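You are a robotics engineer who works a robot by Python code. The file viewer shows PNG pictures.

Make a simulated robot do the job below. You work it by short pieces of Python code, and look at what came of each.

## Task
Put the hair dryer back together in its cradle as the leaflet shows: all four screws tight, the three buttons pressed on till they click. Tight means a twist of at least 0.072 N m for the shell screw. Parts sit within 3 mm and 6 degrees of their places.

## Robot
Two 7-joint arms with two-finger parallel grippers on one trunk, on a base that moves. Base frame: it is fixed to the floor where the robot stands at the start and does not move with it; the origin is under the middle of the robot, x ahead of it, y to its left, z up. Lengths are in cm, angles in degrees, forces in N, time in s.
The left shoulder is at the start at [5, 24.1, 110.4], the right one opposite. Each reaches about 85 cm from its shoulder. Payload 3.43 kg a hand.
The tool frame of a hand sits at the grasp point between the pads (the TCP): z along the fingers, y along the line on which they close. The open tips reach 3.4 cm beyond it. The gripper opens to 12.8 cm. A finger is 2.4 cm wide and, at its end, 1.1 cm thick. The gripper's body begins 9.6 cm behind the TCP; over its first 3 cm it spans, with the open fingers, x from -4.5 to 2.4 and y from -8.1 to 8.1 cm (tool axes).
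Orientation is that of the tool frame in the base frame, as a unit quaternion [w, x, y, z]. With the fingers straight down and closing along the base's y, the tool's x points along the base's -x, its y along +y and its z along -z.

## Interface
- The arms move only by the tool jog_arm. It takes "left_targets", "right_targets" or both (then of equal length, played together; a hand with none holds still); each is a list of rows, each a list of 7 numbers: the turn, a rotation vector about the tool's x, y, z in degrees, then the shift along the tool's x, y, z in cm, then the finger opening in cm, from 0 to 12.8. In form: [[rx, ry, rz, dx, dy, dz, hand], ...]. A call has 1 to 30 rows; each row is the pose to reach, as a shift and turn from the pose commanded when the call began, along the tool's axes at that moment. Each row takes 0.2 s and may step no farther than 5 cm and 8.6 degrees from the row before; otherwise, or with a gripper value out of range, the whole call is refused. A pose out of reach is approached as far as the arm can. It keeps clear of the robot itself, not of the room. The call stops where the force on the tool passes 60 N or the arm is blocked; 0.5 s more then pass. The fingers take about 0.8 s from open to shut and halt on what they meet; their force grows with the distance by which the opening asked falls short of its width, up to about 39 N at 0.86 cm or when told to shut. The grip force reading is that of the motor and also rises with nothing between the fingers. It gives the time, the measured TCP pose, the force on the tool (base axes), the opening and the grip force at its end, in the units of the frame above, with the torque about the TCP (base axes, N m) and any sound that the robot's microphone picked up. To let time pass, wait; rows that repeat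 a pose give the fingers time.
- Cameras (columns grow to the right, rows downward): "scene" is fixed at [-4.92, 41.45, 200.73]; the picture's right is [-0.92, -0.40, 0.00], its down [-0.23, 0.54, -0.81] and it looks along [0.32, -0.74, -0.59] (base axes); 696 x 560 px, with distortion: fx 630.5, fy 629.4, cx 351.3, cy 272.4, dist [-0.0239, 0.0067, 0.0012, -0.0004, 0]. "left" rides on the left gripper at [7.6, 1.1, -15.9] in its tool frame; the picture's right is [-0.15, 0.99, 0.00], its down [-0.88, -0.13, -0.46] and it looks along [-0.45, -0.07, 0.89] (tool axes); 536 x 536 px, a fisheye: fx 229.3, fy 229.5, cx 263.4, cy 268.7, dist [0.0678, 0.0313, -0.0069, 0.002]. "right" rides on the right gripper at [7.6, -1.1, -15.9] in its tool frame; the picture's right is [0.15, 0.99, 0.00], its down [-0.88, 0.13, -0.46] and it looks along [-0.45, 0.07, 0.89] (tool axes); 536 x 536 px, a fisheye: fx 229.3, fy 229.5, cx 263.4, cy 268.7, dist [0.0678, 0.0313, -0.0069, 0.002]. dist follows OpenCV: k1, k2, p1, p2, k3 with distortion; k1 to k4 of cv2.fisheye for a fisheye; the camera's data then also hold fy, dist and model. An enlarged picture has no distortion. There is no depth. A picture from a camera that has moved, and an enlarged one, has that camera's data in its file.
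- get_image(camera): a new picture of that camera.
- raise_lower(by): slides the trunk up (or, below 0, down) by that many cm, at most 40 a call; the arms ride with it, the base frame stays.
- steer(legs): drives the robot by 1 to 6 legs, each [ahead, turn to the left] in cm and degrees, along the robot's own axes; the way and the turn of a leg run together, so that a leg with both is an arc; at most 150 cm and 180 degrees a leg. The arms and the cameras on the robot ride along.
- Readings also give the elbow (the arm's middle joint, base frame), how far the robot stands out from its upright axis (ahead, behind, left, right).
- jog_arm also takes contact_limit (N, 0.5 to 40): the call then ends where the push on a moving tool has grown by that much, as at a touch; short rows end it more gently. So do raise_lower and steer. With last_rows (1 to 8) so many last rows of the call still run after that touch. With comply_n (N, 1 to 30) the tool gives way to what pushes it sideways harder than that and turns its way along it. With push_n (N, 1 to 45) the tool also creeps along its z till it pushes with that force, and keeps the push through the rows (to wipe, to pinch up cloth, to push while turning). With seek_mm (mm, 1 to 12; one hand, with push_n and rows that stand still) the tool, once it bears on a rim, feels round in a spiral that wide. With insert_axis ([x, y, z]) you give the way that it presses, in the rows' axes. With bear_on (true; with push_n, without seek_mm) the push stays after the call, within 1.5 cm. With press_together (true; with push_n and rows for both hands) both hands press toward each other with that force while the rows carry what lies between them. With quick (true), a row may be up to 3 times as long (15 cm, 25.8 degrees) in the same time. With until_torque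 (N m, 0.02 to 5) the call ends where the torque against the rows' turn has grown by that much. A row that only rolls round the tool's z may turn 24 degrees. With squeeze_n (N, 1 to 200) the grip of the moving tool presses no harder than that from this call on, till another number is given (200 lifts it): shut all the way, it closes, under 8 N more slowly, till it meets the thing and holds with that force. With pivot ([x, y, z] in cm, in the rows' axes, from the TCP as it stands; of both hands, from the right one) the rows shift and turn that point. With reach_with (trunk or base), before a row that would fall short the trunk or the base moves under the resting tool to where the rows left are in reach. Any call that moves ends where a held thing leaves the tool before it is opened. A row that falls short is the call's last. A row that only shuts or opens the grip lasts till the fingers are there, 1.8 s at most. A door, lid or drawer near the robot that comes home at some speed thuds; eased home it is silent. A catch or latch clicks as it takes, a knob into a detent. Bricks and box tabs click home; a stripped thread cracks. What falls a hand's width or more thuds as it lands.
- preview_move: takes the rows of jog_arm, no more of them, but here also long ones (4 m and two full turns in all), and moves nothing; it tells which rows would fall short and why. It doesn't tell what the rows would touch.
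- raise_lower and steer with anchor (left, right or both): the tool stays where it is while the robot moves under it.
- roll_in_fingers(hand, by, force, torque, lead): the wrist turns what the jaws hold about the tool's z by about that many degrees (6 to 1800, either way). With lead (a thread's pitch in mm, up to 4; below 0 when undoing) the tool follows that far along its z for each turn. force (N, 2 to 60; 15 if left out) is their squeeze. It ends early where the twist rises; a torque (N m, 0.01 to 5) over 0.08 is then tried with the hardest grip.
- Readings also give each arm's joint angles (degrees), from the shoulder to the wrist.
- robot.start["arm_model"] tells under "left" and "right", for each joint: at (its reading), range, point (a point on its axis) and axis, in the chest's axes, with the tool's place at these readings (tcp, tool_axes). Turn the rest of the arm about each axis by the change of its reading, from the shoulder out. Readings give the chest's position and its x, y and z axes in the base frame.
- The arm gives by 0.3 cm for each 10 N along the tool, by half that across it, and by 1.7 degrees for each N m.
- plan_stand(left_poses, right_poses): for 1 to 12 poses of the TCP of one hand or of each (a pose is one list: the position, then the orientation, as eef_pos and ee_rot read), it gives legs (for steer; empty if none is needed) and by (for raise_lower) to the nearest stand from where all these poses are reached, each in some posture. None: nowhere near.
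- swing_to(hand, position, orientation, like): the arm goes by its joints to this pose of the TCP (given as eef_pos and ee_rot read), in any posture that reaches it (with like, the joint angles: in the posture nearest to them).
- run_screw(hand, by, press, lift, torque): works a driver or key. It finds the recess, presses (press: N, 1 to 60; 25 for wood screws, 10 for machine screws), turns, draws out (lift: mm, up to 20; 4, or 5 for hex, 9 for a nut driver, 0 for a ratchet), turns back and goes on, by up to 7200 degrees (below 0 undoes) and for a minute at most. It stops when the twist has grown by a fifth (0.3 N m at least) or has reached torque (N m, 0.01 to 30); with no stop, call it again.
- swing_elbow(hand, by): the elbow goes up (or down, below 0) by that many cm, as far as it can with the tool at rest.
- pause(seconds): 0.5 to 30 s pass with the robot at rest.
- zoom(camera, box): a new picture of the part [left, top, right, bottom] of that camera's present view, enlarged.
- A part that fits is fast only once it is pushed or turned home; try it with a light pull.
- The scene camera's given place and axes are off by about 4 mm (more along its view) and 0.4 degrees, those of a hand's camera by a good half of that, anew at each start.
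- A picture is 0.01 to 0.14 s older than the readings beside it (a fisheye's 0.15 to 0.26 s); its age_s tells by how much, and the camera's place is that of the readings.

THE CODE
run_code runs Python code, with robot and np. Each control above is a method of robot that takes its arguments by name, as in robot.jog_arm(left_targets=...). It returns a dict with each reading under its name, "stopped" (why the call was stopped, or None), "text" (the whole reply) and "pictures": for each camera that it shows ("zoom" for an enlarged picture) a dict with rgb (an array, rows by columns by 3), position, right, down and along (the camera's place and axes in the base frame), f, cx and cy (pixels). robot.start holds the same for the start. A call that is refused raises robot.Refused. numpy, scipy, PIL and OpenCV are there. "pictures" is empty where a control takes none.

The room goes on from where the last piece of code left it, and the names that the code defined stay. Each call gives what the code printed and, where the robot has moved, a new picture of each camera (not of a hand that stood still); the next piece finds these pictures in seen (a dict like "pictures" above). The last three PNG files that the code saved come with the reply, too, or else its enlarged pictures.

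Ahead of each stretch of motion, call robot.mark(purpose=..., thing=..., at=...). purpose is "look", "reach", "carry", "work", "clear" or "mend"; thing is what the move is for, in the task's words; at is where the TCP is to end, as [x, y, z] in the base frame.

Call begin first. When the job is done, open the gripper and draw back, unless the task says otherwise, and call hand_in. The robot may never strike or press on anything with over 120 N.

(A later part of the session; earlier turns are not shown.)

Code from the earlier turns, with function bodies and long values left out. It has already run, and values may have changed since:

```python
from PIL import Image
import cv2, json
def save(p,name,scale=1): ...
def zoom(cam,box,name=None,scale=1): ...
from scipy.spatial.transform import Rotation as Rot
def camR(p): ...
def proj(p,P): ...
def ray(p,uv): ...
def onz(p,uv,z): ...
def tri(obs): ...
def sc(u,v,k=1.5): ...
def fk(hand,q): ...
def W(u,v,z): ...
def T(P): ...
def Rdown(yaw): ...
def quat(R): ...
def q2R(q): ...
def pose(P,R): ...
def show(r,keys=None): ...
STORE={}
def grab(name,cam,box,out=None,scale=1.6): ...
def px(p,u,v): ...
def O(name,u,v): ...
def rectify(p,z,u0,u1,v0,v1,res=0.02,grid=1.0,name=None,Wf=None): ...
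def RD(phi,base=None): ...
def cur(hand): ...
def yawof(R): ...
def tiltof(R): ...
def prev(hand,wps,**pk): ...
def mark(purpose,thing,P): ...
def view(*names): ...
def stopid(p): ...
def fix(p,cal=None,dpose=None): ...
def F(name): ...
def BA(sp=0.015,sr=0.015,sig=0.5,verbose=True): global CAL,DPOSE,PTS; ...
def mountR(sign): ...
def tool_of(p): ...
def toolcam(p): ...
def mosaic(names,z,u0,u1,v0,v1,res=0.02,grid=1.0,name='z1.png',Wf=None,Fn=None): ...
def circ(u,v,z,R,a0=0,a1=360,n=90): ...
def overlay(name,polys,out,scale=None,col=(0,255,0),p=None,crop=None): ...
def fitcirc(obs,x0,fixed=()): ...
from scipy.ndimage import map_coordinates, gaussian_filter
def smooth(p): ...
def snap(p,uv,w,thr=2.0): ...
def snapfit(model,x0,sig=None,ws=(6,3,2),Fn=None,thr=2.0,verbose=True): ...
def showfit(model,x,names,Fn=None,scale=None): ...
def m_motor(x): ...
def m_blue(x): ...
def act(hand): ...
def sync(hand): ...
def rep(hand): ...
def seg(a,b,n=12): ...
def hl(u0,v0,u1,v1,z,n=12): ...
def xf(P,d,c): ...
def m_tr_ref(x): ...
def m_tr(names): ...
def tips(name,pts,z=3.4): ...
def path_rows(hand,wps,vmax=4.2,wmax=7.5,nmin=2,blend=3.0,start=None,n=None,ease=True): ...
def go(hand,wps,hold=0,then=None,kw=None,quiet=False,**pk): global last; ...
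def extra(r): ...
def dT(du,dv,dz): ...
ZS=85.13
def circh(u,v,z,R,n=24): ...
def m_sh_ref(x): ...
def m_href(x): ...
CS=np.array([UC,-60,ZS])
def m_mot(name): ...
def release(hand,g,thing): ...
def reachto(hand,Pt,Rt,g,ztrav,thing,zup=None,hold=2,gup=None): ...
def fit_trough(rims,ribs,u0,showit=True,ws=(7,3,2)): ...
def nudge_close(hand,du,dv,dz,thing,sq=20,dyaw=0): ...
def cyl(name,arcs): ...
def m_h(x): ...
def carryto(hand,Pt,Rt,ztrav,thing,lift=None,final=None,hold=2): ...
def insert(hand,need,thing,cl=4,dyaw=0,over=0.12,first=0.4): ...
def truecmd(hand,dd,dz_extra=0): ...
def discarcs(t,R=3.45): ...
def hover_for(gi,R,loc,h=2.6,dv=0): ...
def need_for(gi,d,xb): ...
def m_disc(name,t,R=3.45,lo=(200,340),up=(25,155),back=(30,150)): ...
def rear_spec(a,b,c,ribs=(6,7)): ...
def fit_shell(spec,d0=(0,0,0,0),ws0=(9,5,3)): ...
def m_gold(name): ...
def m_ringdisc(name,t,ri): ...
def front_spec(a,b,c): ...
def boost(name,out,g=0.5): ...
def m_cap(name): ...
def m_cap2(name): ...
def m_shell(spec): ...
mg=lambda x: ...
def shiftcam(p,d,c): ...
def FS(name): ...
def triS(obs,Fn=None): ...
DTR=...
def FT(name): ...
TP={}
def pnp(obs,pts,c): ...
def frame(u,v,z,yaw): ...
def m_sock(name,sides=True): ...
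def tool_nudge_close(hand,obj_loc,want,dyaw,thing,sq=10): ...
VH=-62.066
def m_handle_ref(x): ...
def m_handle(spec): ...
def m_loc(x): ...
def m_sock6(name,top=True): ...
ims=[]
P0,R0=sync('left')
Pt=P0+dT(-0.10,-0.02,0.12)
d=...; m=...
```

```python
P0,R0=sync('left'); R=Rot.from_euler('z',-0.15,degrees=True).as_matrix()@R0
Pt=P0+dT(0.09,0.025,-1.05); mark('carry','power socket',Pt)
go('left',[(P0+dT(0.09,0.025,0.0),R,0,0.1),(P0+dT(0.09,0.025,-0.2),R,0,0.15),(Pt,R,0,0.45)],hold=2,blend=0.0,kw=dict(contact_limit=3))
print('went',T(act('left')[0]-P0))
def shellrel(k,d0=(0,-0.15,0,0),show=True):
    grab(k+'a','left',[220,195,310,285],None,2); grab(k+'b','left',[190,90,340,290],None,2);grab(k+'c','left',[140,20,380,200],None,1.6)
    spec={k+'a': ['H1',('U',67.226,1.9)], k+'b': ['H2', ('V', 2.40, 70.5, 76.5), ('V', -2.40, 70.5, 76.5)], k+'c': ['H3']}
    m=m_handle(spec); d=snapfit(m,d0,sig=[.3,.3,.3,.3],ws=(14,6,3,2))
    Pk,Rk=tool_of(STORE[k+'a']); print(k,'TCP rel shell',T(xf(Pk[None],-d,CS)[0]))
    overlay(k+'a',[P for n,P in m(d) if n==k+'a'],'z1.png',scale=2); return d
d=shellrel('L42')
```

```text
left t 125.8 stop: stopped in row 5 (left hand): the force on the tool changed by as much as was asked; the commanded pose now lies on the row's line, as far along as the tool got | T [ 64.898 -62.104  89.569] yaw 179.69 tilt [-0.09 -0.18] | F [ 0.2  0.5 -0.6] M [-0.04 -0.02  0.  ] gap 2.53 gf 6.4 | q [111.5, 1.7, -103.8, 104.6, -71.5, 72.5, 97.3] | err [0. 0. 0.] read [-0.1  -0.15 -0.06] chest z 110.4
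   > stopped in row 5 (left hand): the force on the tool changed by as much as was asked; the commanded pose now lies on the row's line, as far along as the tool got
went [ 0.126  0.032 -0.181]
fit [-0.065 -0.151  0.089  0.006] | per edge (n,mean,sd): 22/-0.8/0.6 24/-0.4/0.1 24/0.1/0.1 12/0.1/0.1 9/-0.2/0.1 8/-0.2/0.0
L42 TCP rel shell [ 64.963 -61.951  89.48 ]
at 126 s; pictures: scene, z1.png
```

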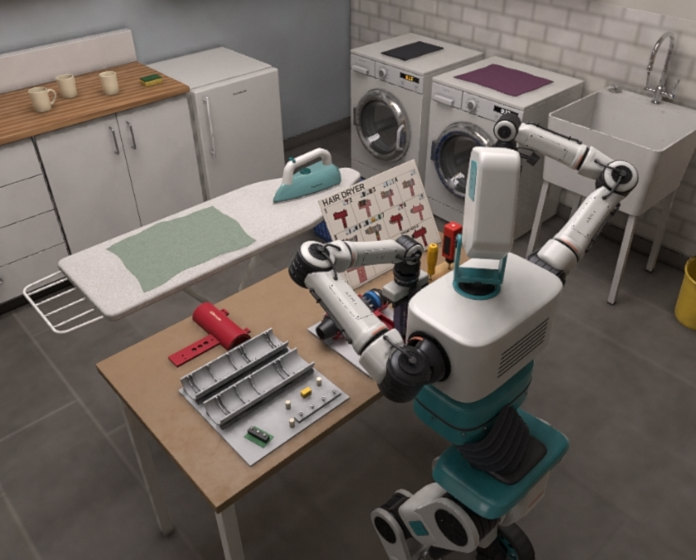

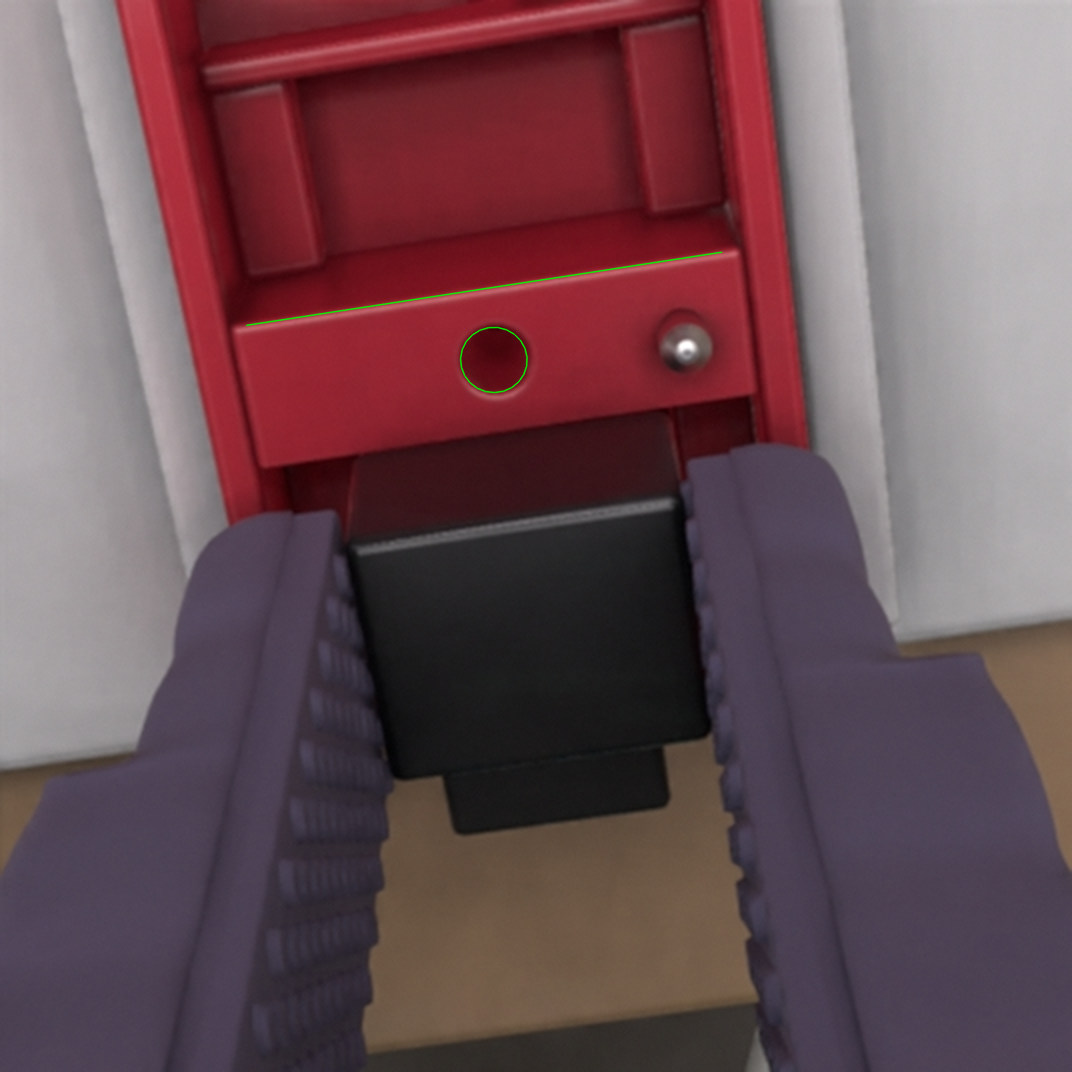

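```python
print(list(STORE.keys()))
for n in STORE:
    p=STORE[n]
    if p['cam']=='scene': continue
    try:
        q=F(n); uv=proj(q,W(63.8,-62.07,85.13))[0]; h,w=p['rgb'].shape[:2]
        if 0<uv[0]<w and 0<uv[1]<h:
            uv2=proj(q,W(63.8,-61.07,85.13))[0]
            print(n,uv.round(0),'px/cm %.0f'%np.linalg.norm(uv2-uv),'cam',T(q['position']).round(1))
    except Exception as e: pass
```

```text
['L1cr', 'L1tray', 'R1cr', 'L1bar', 'L1han', 'L1tr1', 'L1tr2', 'L1sm1', 'L1sm2', 'L1drv', 'R1drv', 'R1tray', 'S1tray', 'S1top', 'S1drv', 'R0cr', 'R0sm', 'L0tray', 'S0top', 'S0tr', 'S0sm', 'S0drv', 'S0cr', 'L2motor', 'L2blue', 'L2noz', 'L2heat', 'L2sm1', 'L2sm2', 'L2top', 'L2all', 'S2cr', 'S2leaf9', 'L2fa', 'L2fb', 'L2fc', 'R2fa', 'R2fb', 'R2fc', 'L3a', 'L3b', 'L3sm1', 'L3sm2', 'L3noz', 'L3a2', 'L3b2', 'L4a', 'L4b', 'L5a', 'L5b', 'L5c', 'L6a', 'L6b', 'L6c', 'L7a', 'L7b', 'L7top', 'L7sm', 'L7pcb', 'L8a', 'L8b', 'L9a', 'L10a', 'L10b', 'L10c', 'L11a', 'L11b', 'L11c', 'L12a', 'L12b', 'L12sm', 'L12sm2', 'L12noz', 'L13a', 'L14a', 'L14b', 'L14c', 'L15a', 'L15b', 'L15c', 'L16a', 'L16b', 'L16pcb', 'L16ring', 'L17a', 'L17b', 'L17c', 'L18c', 'L19a', 'L19b', 'L19c', 'L19d', 'L20a', 'L20b', 'L20c', 'L20d', 'L21a', 'L21b', 'L21top', 'L22a', 'L22c', 'L23a', 'L23b', 'L23c', 'L24a', 'L24b', 'L24c', 'L25a', 'L25b', 'L25top', 'L26a', 'L26b', 'L26c', 'L27c', 'L28a', 'L28b', 'L28c', 'L29a', 'L29b', 'L29c', 'L30a', 'L30top', 'L30cr', 'L31a', 'L31c', 'L32c', 'L33a', 'L33b', 'L33c', 'L33d', 'L34a', 'L34b', 'L34c', 'L35a', 'L35b', 'S35cr', 'L36a', 'L36b', 'L37a', 'L37b', 'L37c', 'L38a', 'L38b', 'S38a', 'L38c', 'L39a', 'L39b', 'L39c', 'L40a', 'L40b', 'L40c', 'L41a', 'L41b', 'L41c', 'L42a', 'L42b', 'L42c']
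L1cr [157.  54.] px/cm 22 cam [ 69.  -58.4 131. ]
R1cr [248. 137.] px/cm 17 cam [ 56.3 -97.8 127.6]
L1han [213.  72.] px/cm 33 cam [ 69.  -58.4 131. ]
R0cr [265. 201.] px/cm 15 cam [ 38.3 -28.5 127.8]
L5b [382. 193.] px/cm 26 cam [ 80.  -68.1 108. ]
L6b [404. 213.] px/cm 27 cam [ 79.8 -68.1 104.9]
L10b [378. 249.] px/cm 29 cam [ 79.7 -64.1 107.5]
L11b [398. 257.] px/cm 30 cam [ 79.6 -64.1 105. ]
L14b [347. 242.] px/cm 21 cam [ 80.2 -73.4 107.4]
L15b [346. 274.] px/cm 21 cam [ 79.8 -73.8 105. ]
L19b [405. 210.] px/cm 37 cam [ 79.6 -58.2 107.4]
L20b [420. 236.] px/cm 38 cam [ 79.8 -58.3 104.9]
L23b [324. 269.] px/cm 20 cam [ 79.4 -75.6 107.7]
L24b [342. 279.] px/cm 20 cam [ 79.7 -75.6 105.1]
L28b [320. 277.] px/cm 19 cam [ 79.7 -76.6 108. ]
L29b [341. 296.] px/cm 19 cam [ 80.  -76.5 105. ]
L33b [403. 206.] px/cm 38 cam [ 79.7 -57.8 107.6]
L34b [265. 270.] px/cm 25 cam [ 79.9 -57.7 104.7]
L37a [279. 316.] px/cm 56 cam [ 72.5 -63.  106.8]
L37b [271. 439.] px/cm 22 cam [ 72.5 -63.  106.8]
L38a [267. 340.] px/cm 58 cam [ 72.6 -63.2 105.9]
L38b [267. 448.] px/cm 23 cam [ 72.6 -63.2 105.9]
L39a [267. 343.] px/cm 58 cam [ 72.6 -63.2 105.8]
L39b [267. 449.] px/cm 23 cam [ 72.6 -63.2 105.8]
L40a [264. 343.] px/cm 58 cam [ 72.5 -63.2 105.8]
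L40b [265. 449.] px/cm 23 cam [ 72.5 -63.2 105.8]
L41a [260. 327.] px/cm 58 cam [ 72.3 -63.2 106. ]
L41b [264. 443.] px/cm 23 cam [ 72.3 -63.2 106. ]
L42a [264. 338.] px/cm 59 cam [ 72.4 -63.3 105.8]
L42b [265. 447.] px/cm 23 cam [ 72.4 -63.3 105.8]
at 126 s; pictures: none, as the robot has not moved
```

```python
def cropat(n,P,half,out,k=5,polys=(),Fn=None,g=0.7):
    q=(Fn or F)(n); uv=proj(q,P)[0]; x0,y0=int(uv[0]-half),int(uv[1]-half); x0=max(x0,0);y0=max(y0,0)
    im=q['rgb'][y0:y0+2*half,x0:x0+2*half]; im=(255*(im/255.)**g).astype(np.uint8)
    im=np.array(Image.fromarray(im).resize((im.shape[1]*k,im.shape[0]*k),Image.LANCZOS))
    for Q in polys:
        w=(proj(q,Q)-[x0,y0]+0.5)*k-0.5
        if len(w)==1: cv2.drawMarker(im,tuple(int(round(x)) for x in w[0]),(0,255,0),cv2.MARKER_CROSS,11,1)
        else: cv2.polylines(im,[np.round(w*16).astype(np.int32)],False,(0,255,0),1,cv2.LINE_AA,4)
    Image.fromarray(im).save(out); return x0,y0
pl=[hl(63.8,VH-2.05,63.8,VH-1.5,ZS),hl(63.8,VH+2.05,63.8,VH+1.5,ZS),hl(66.046,VH-2.05,66.046,VH-1.5,ZS),hl(66.046,VH+2.05,66.046,VH+1.5,ZS)]
print(cropat('L20b',W(64.5,VH,ZS),110,'z1.png',polys=pl,Fn=FS), cropat('L33b',W(64.5,VH,ZS),110,'z2.png',polys=pl,Fn=FS), cropat('L1han',W(64.5,VH,ZS),110,'z3.png',polys=pl,Fn=FS))
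```

```text
(297, 125) (276, 93) (107, 0)
at 126 s; pictures: z1.png, z2.png, z3.png
```

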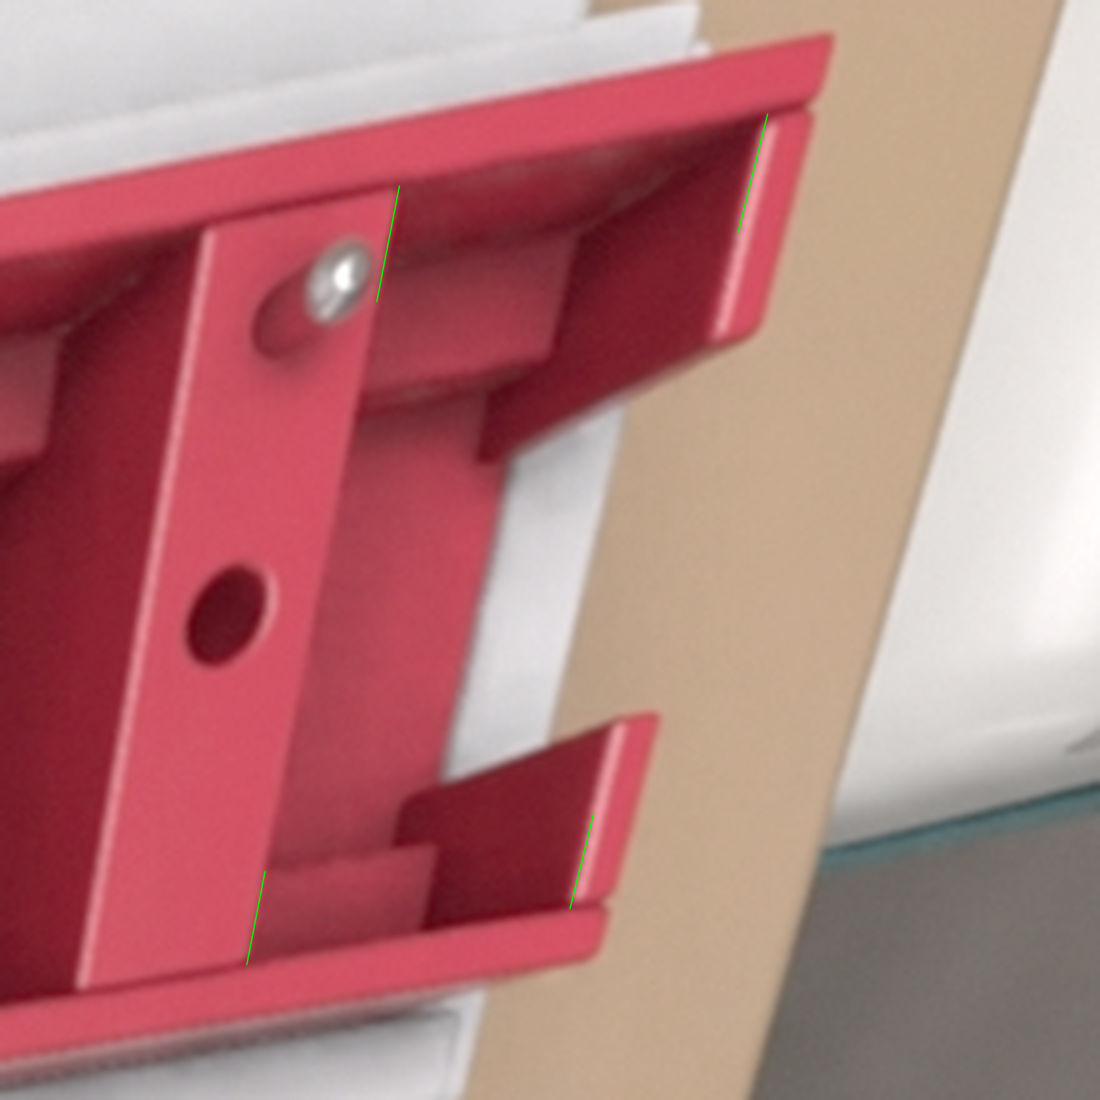

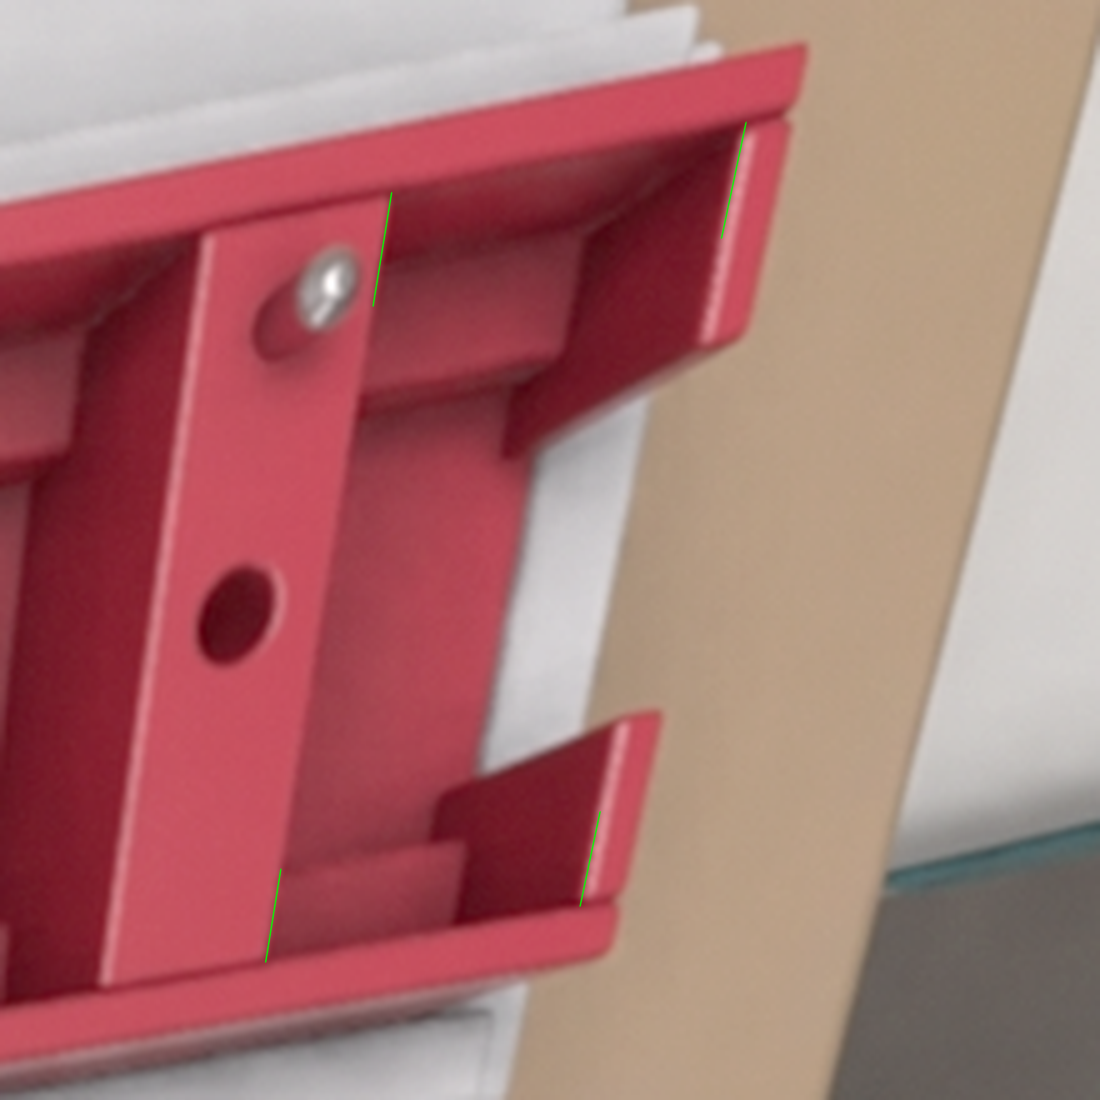

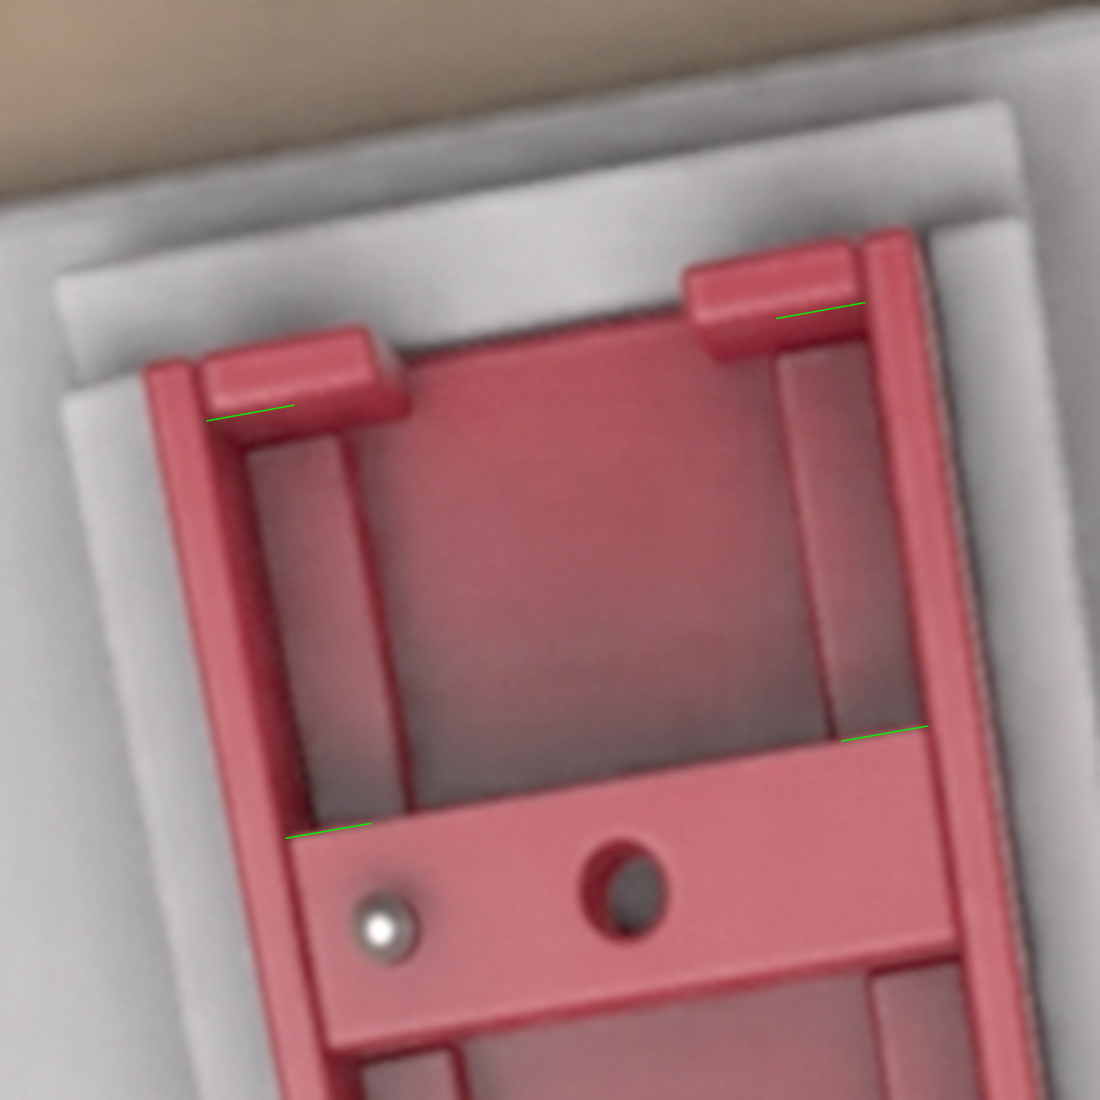

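```python
for n,o,pts in [('L20b',(297,125),[(712,343),(758,333),(617,718),(658,714),(770,112),(575,905)]),('L33b',(276,93),[(700,346),(745,338),(617,718),(660,712),(750,122),(584,903)])]:
    print(n,[T(onz(FS(n),((x+0.5)/5-0.5+o[0],(y+0.5)/5-0.5+o[1]),ZS)).round(2).tolist() for x,y in pts])
for k in ('L38','L40','L41','L42'):
    spec={k+'a': ['H1',('U',67.226,1.9),('V',2.40,66.0,68.5),('V',-2.40,66.0,68.5)], k+'b': ['H2', ('V', 2.40, 70.5, 76.5), ('V', -2.40, 70.5, 76.5)], k+'c': ['H3']}
    m=m_handle(spec); d=snapfit(m,[0,-0.15,0.05,0.0],sig=[.3,.3,.3,.3],ws=(14,6,3,2),verbose=True)
    Pk,Rk=tool_of(STORE[k+'a']); c=T(Pk+Rk@np.array([-0.10,0.13,2.85]))
    ms=m_sock6(k+'a',top=False); x0=[c[0],c[1],c[2],yawof(Rk)-0.1,0 if k=='L38' else 3.5,1.047,1.289,0.639,0.894,1.78,0]
    xs=snapfit(ms,x0,sig=[.1,.1,.03,1,1,.001,.001,.001,.001,.001,.001],ws=(5,3,2))
    print(k,'sock rel',T(xf(W(*xs[:3])[None],-d,CS)[0]),'yaw',xs[3]-d[3],'pit',xs[4])
overlay(k+'a',[P for n,P in m(d) if n==k+'a']+[P for n,P in ms(xs)],'z1.png',scale=2)
cropat('L42a',W(66,VH-0.15,ZS),140,'z2.png',k=4,g=0.5)
```

```text
L20b [[63.79, -63.03, 85.13], [63.5, -63.04, 85.13], [63.8, -61.1, 85.13], [63.52, -61.08, 85.13], [63.78, -64.12, 85.13], [63.77, -60.03, 85.13]]
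L33b [[63.79, -63.04, 85.13], [63.49, -63.03, 85.13], [63.82, -61.09, 85.13], [63.52, -61.08, 85.13], [63.77, -64.11, 85.13], [63.77, -60.03, 85.13]]
fit [-0.069 -0.115  0.027  0.039] | per edge (n,mean,sd): 24/-1.1/0.3 24/-0.4/0.2 24/0.1/0.1 12/0.1/0.1 12/-0.6/0.0 12/0.3/0.0 10/0.2/0.1 9/0.1/0.1
fit [ 64.875 -62.185  86.803 180.243   1.324   1.047   1.289   0.639   0.894   1.78    0.   ] | per edge (n,mean,sd): 5/-0.0/0.0 5/-0.1/0.1 12/0.1/0.1 5/-0.2/0.1 5/0.1/0.1 12/-0.1/0.1 12/0.1/0.4 12/0.1/0.2
L38 sock rel [ 64.942 -62.059  86.776] yaw 180.20389888536593 pit 1.3242939054649239
fit [ 0.002 -0.197  0.01   0.117] | per edge (n,mean,sd): 24/-1.0/0.3 24/-0.4/0.1 24/0.1/0.1 12/0.1/0.1 12/-0.8/0.0 12/0.4/0.1 10/0.1/0.1 9/0.1/0.2
fit [ 64.871 -62.246  86.804 180.362   4.317   1.047   1.289   0.639   0.894   1.78    0.   ] | per edge (n,mean,sd): 5/-0.2/0.0 5/-0.1/0.1 12/-0.0/0.1 5/-0.2/0.1 5/0.1/0.1 12/0.0/0.3 12/0.0/0.2 12/0.0/0.4
L40 sock rel [ 64.864 -62.016  86.794] yaw 180.24481832471025 pit 4.316529362307079
fit [-0.018 -0.131  0.095  0.213] | per edge (n,mean,sd): 24/-0.9/0.3 24/-0.4/0.1 24/0.1/0.1 12/0.1/0.1 12/-0.7/0.1 12/0.4/0.1 11/0.1/0.1 8/0.1/0.1
fit [ 64.626 -62.278  86.94  180.494   4.175   1.047   1.289   0.639   0.894   1.78    0.   ] | per edge (n,mean,sd): 5/-0.1/0.0 5/-0.0/0.0 12/-0.0/0.1 5/-0.1/0.0 5/0.1/0.1 12/-0.0/0.1 12/-0.0/0.3 12/-0.1/0.5
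L41 sock rel [ 64.636 -62.086  86.845] yaw 180.28095724143964 pit 4.175465575534071
fit [-0.067 -0.152  0.081  0.063] | per edge (n,mean,sd): 24/-1.0/0.3 24/-0.4/0.1 24/0.1/0.1 12/0.2/0.1 12/-0.6/0.0 12/0.4/0.0 10/0.1/0.2 9/0.1/0.1
fit [ 64.761 -62.242  86.794 179.915   4.811   1.047   1.289   0.639   0.894   1.78    0.   ] | per edge (n,mean,sd): 5/-0.0/0.0 5/0.0/0.1 12/-0.1/0.0 5/-0.2/0.0 5/0.1/0.1 12/0.1/0.1 12/0.0/0.3 12/-0.0/0.4
L42 sock rel [ 64.825 -62.072  86.713] yaw 179.8521052616816 pit 4.81132703852852
at 126 s; pictures: z1.png, z2.png
```

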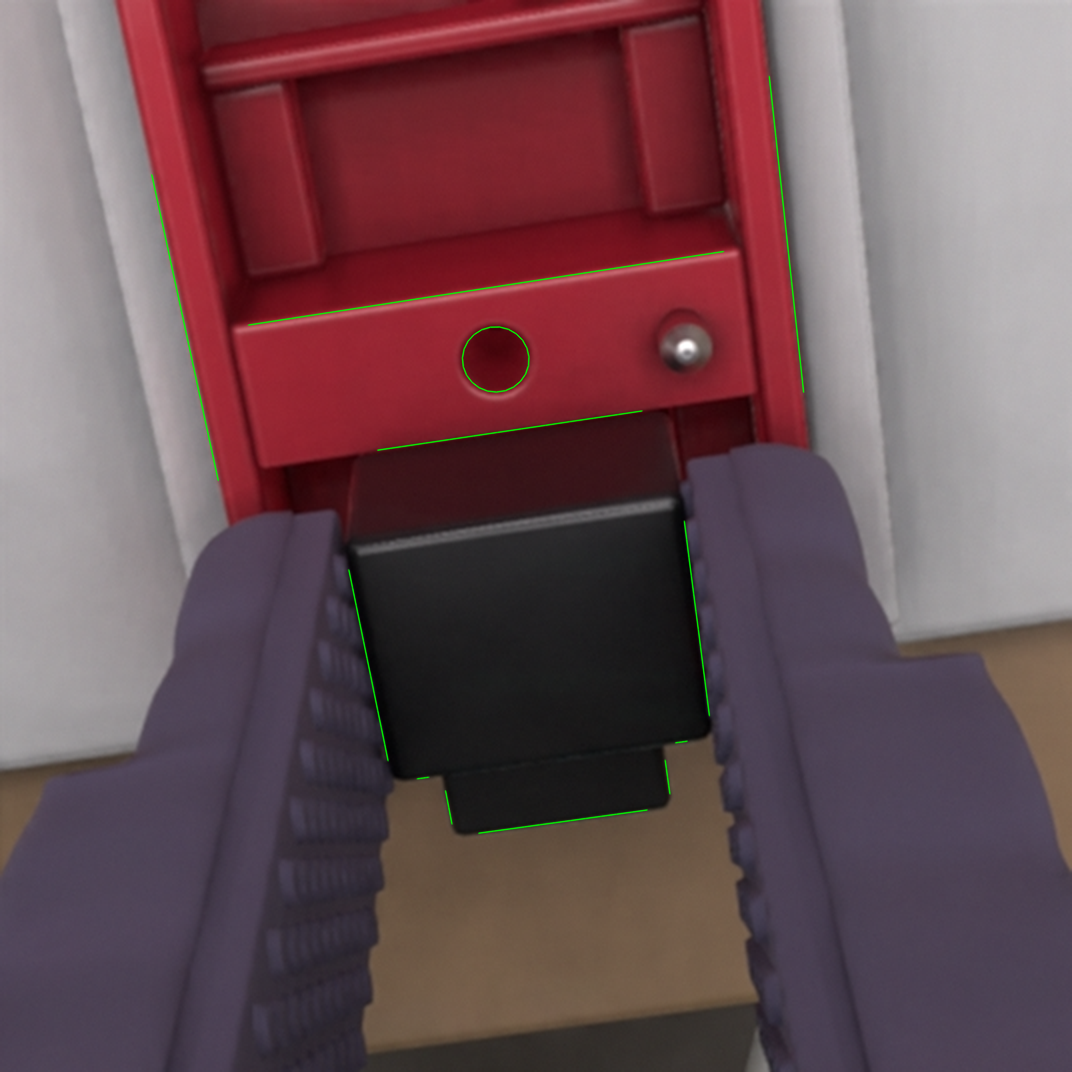

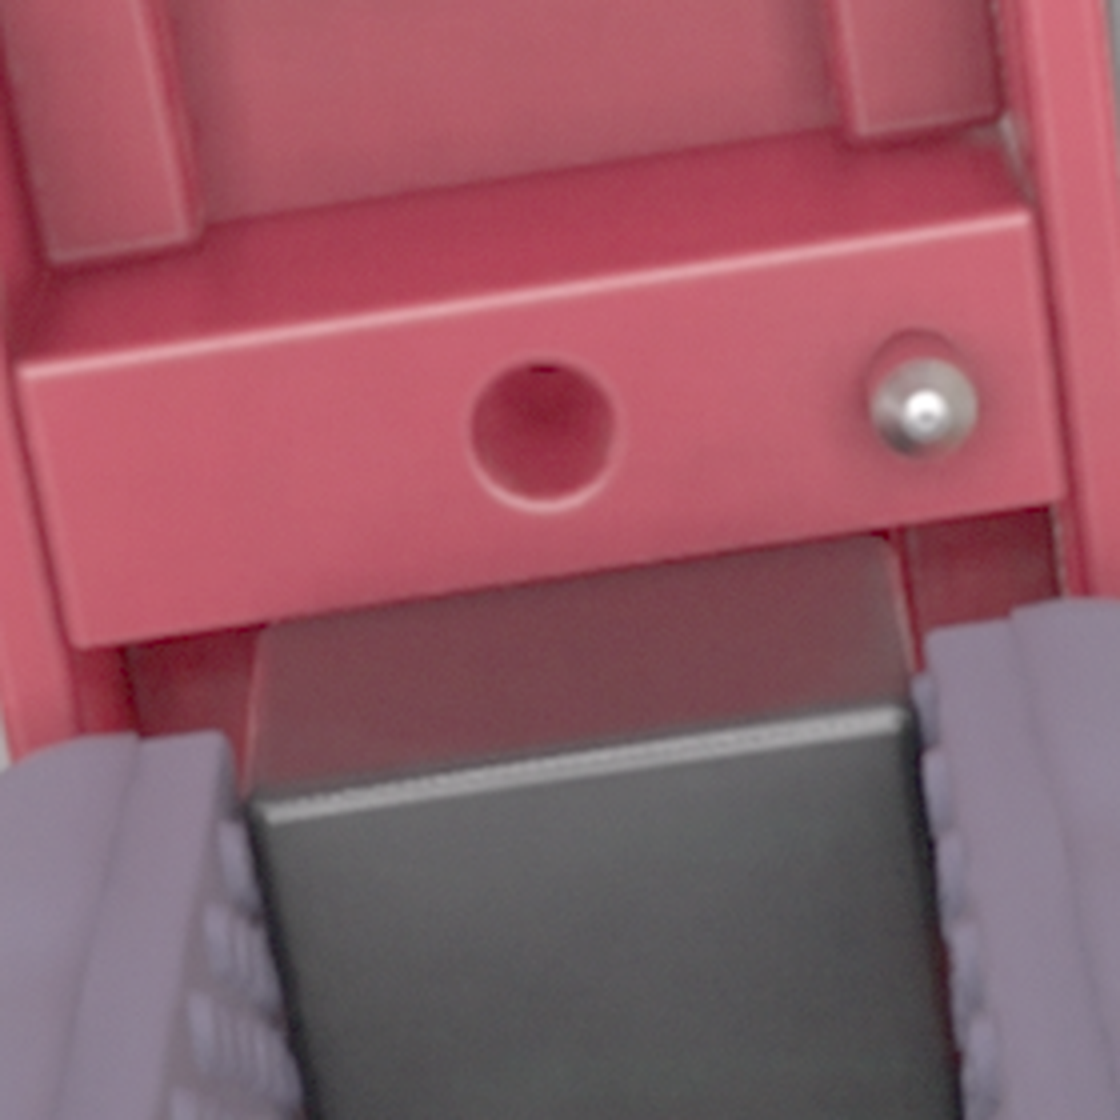

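```python
P0,R0=sync('left')
mark('carry','power socket',P0+dT(-0.05,0,-1.0))
def lat(R0,du,dv,g=0): return [0,0,0]+[float(x) for x in R0.T@dT(du,dv,0)]+[g]
rows=[lat(R0,x,0.01) for x in (-0.03,-0.06,-0.09,-0.11,-0.11,-0.09,-0.06,-0.04)]
last=robot.jog_arm(left_targets=rows,push_n=3,comply_n=4,squeeze_n=20); sync('left'); rep('left'); extra(last)
print('went',T(act('left')[0]-P0))
d=shellrel('L43')
```

```text
left t 127.7 stop: None | T [ 64.984 -62.13   88.809] yaw 179.75 tilt [ 0.04 -0.29] | F [0.8 0.2 0.5] M [-0.03 -0.01  0.03] gap 2.52 gf 17.4 | q [110.9, 1.5, -104.6, 104.9, -72.4, 71.7, 97.8] | err [0. 0. 0.] read [-0.15  0.05 -0.17] chest z 110.4
went [ 0.086 -0.026 -0.76 ]
fit [ 0.109 -0.234  0.07   0.038] | per edge (n,mean,sd): 22/-0.8/0.6 24/-0.3/0.2 5/0.2/0.1 12/0.0/0.1 9/-0.2/0.1 9/-0.0/0.1
L43 TCP rel shell [ 64.874 -61.885  88.739]
at 128 s; pictures: scene, left, z1.png
```

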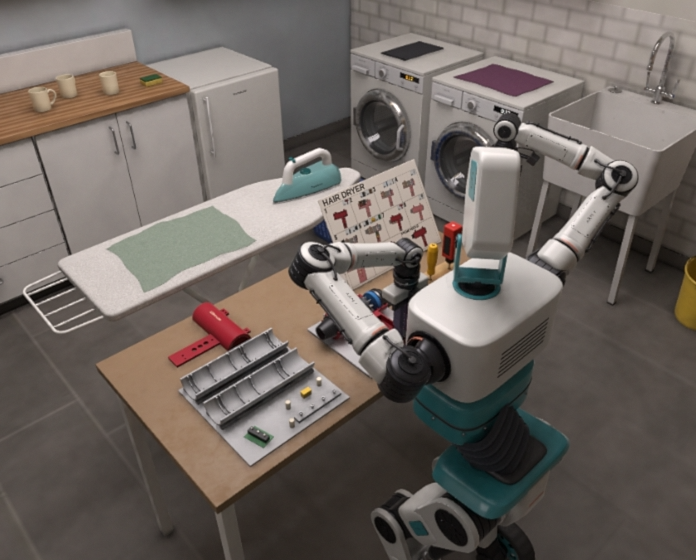

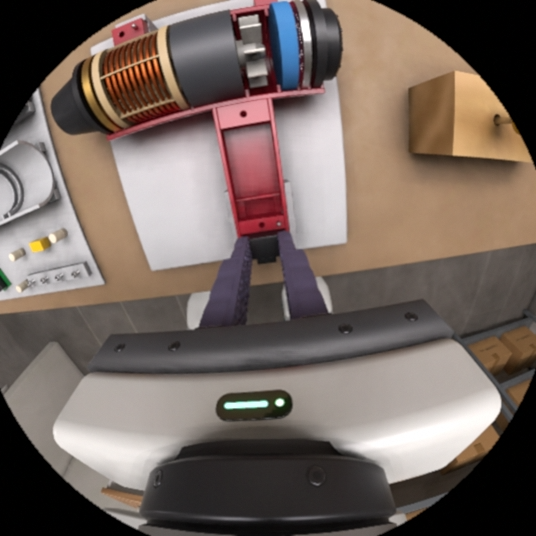

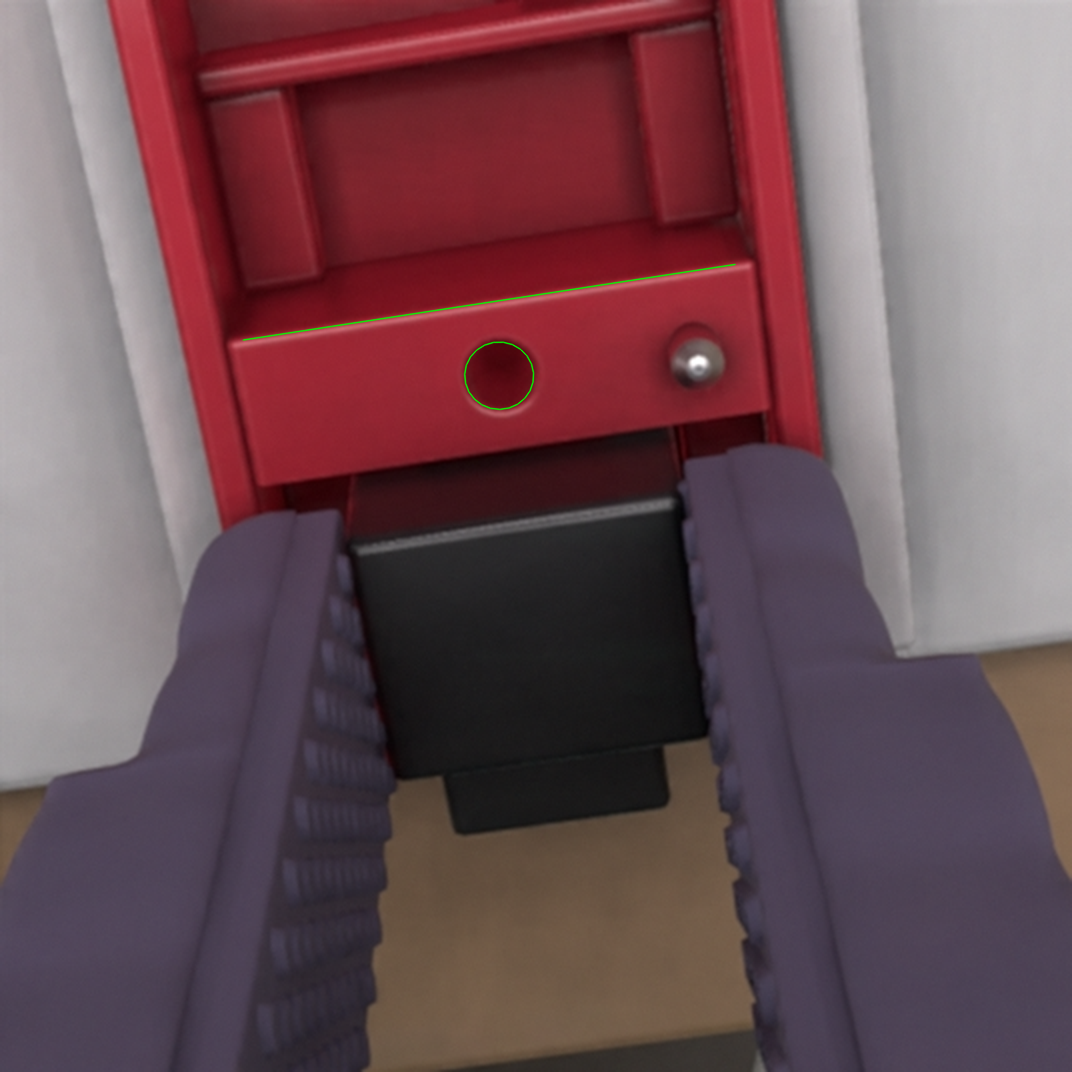

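```python
P0,R0=sync('left'); Pt=P0+dT(0.0,0,-0.17); mark('carry','power socket',Pt)
go('left',[(Pt,R0,0,0.17)],n=1,ease=False,quiet=True)
mark('clear','power socket',Pt)
go('left',[(Pt,R0,3.6)],n=1,ease=False,hold=2)
d=shellrel('L44'); view('L44a')
```

```text
left t 129.4 stop: None | T [ 64.969 -62.095  88.526] yaw 179.79 tilt [-0.08 -0.25] | F [-0.  -0.7  0.2] M [ 0.01 -0.03 -0.01] gap 3.63 gf 0.1 | q [110.7, 1.4, -104.8, 104.9, -72.7, 71.5, 97.9] | err [-0.02  0.04 -0.11] read [-0.13  0.15 -0.07] chest z 110.4
   > left_mean force: [0.32, -0.13, 0.03]
   > right_mean force: [-0.21, -0.09, -0.04]
fit [ 0.058 -0.183  0.073  0.088] | per edge (n,mean,sd): 23/-0.5/0.3 24/-0.4/0.1 0 12/-0.0/0.1 9/-0.1/0.2 9/-0.0/0.1
L44 TCP rel shell [ 64.907 -61.888  88.453]
at 129 s; pictures: scene, left, z1.png
```

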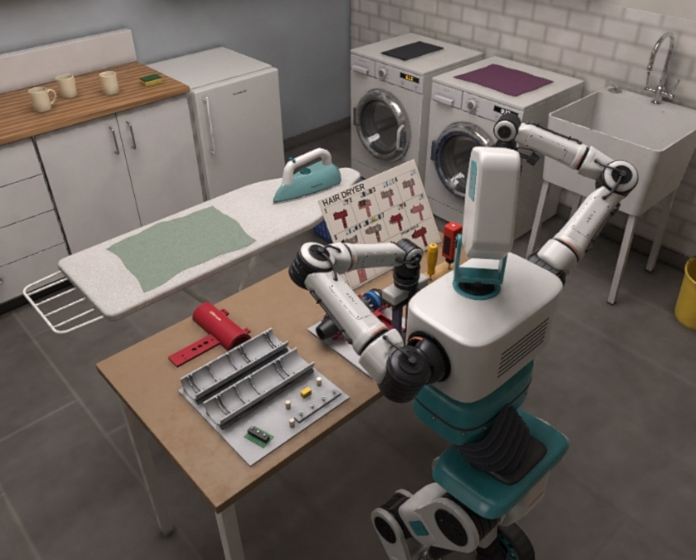

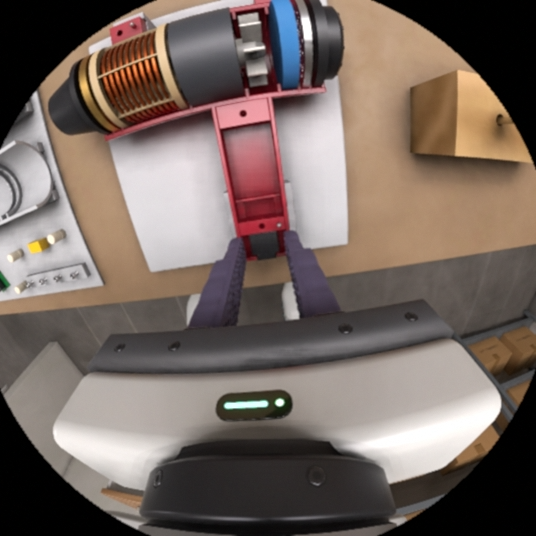

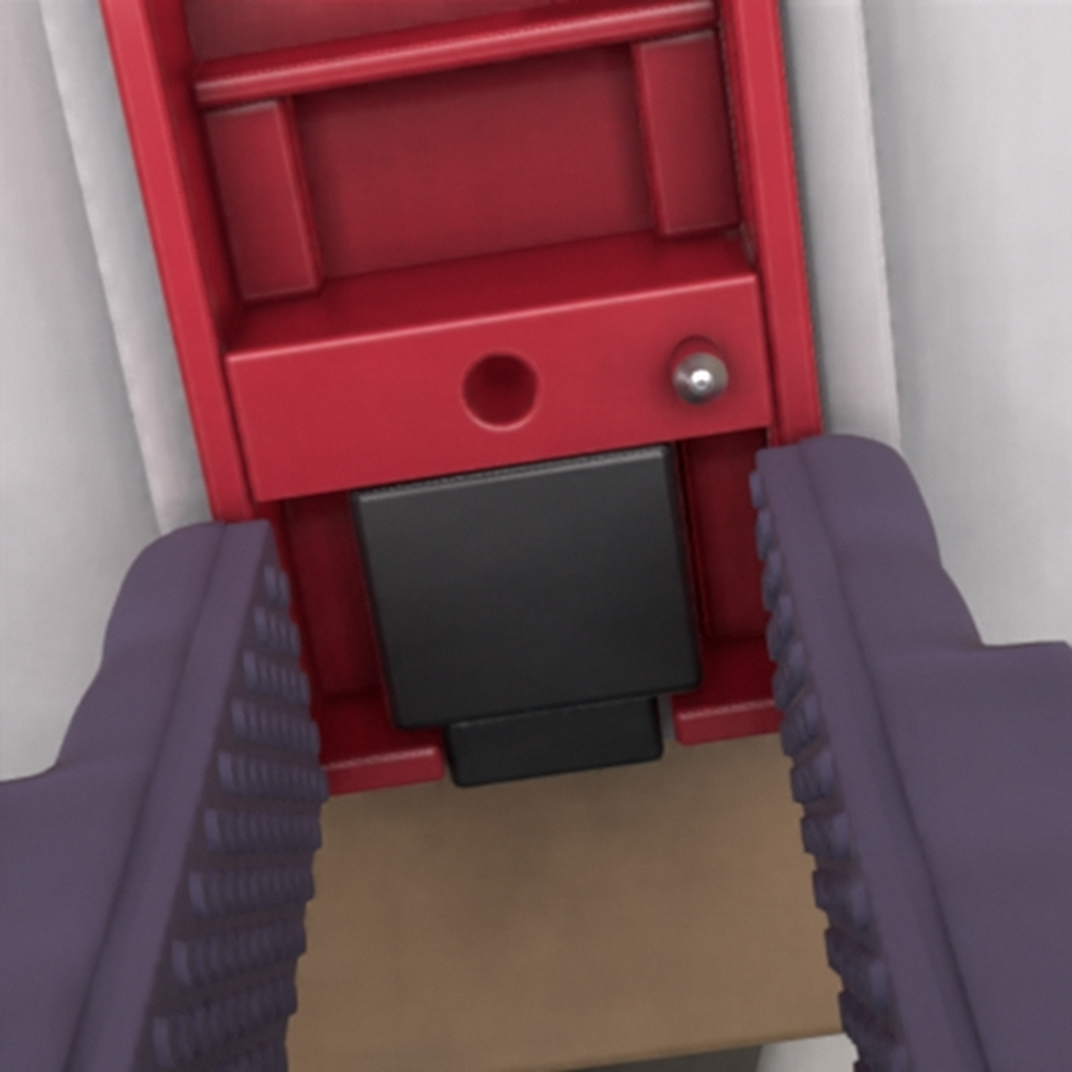

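```python
ms=m_sock6('L44a',top=False); mm=lambda x:[e for i,e in enumerate(ms(x)) if i!=5]
xs=snapfit(mm,[65.0,-62.22,85.1,180,0,1.047,1.289,0.639,0.894,1.78,0],sig=[.2,.2,.5,2,.01,.001,.001,.001,.001,.001,.001],ws=(8,4,2))
print('sock rel',T(xf(W(*xs[:3])[None],-d,CS)[0]),xs[3]-d[3]); overlay('L44a',[P for n,P in mm(xs)],'z1.png',scale=2)
print(TP); print(DTR)
for n in STORE:
    p=STORE[n]
    if p['cam']=='scene': continue
    q=F(n); uv=proj(q,W(68.95,-31.05,82.5))[0]; h,w=p['rgb'].shape[:2]
    if 0<uv[0]<w and 0<uv[1]<h:
        uv2=proj(q,W(68.95,-30.05,82.5))[0]; print(n,uv.round(0),'px/cm %.0f'%np.linalg.norm(uv2-uv),'cam',T(q['position']).round(1))
```

```text
fit [ 64.801 -62.262  84.609 179.443   0.      1.047   1.289   0.639   0.894   1.78    0.   ] | per edge (n,mean,sd): 5/0.3/0.0 5/-0.2/0.1 12/0.2/0.4 5/-1.0/0.1 2/-0.0/0.1 12/0.3/0.2 11/0.0/0.5
sock rel [ 64.739 -62.054  84.536] 179.355008686126
{'sA': array([ 63.831, -36.159,  82.823]), 'sB': array([ 63.832, -32.537,  82.861]), 'sC': array([ 63.85 , -28.957,  82.873]), 'sD': array([ 63.837, -25.369,  82.863]), 'b1': array([ 69.38 , -35.829,  83.142]), 'b2': array([ 68.585, -25.008,  83.125]), 'b3': array([ 63.416, -22.125,  83.124]), 'st1': array([ 64.352, -14.685,  82.931]), 'st2': array([ 66.19 , -14.213,  82.947]), 'st3': array([ 68.038, -13.715,  82.944]), 'pcb1': array([ 63.769, -16.864,  80.978]), 'pcb2': array([ 62.784, -13.07 ,  81.027]), 'barFL': array([ 62.883, -23.873,  81.746]), 'barBL': array([ 64.858, -23.848,  81.716])}
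{'L3': ((-0.01, 0.04, -0.044, -0.134), (77.4, -20, 84.7)), 'L12': ((-0.025, -0.06, -0.012, -0.015), (77.4, -31.7, 84.7)), 'L16': ((-0.03, 0.04, -0.01, -0.07), (77.4, -13, 84.7)), 'L7': ((-0.055, 0, 0.03, -0.14), (88.4, -23, 84.7)), 'L2': ((0.015, 0.16, -0.1, 0.148), (77.4, -20, 84.7)), 'L1': ((0.06, 0.16, -0.1, 0), (77.4, -20, 84.7)), 'S0': ((0.06, 0.16, -0.1, 0), (77.4, -20, 84.7))}
L1tray [129. 247.] px/cm 12 cam [ 69.  -58.4 131. ]
L1tr1 [ 61. 162.] px/cm 19 cam [ 69.  -58.4 131. ]
L1sm1 [228. 353.] px/cm 25 cam [ 69.  -58.4 131. ]
R1tray [213. 165.] px/cm 9 cam [ 56.3 -97.8 127.6]
R0sm [138. 247.] px/cm 11 cam [ 38.3 -28.5 127.8]
L0tray [184. 197.] px/cm 9 cam [ 34.2  12.8 131. ]
L2sm1 [155. 424.] px/cm 37 cam [ 75.9 -27.8 112.6]
L2all [382. 225.] px/cm 15 cam [ 75.9 -27.8 112.6]
L3b [521. 383.] px/cm 34 cam [ 76.6 -27.4 104.7]
L3sm1 [156. 411.] px/cm 34 cam [ 76.6 -27.4 104.7]
L3b2 [521. 383.] px/cm 34 cam [ 76.6 -27.4 104.7]
L4b [520. 381.] px/cm 35 cam [ 76.2 -27.6 104.3]
L7sm [219. 366.] px/cm 21 cam [ 87.1 -28.6 104.6]
L12a [508. 190.] px/cm 29 cam [ 76.3 -38.6 104.7]
L12sm [128. 427.] px/cm 41 cam [ 76.3 -38.6 104.7]
L12sm2 [34. 87.] px/cm 47 cam [ 76.3 -38.6 104.7]
L13a [512. 193.] px/cm 29 cam [ 76.3 -38.7 104.5]
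L35b [ 41. 276.] px/cm 22 cam [ 60.  -23.6 103.1]
L36b [ 29. 282.] px/cm 23 cam [ 60.3 -23.5 101.6]
at 129 s; pictures: z1.png
```

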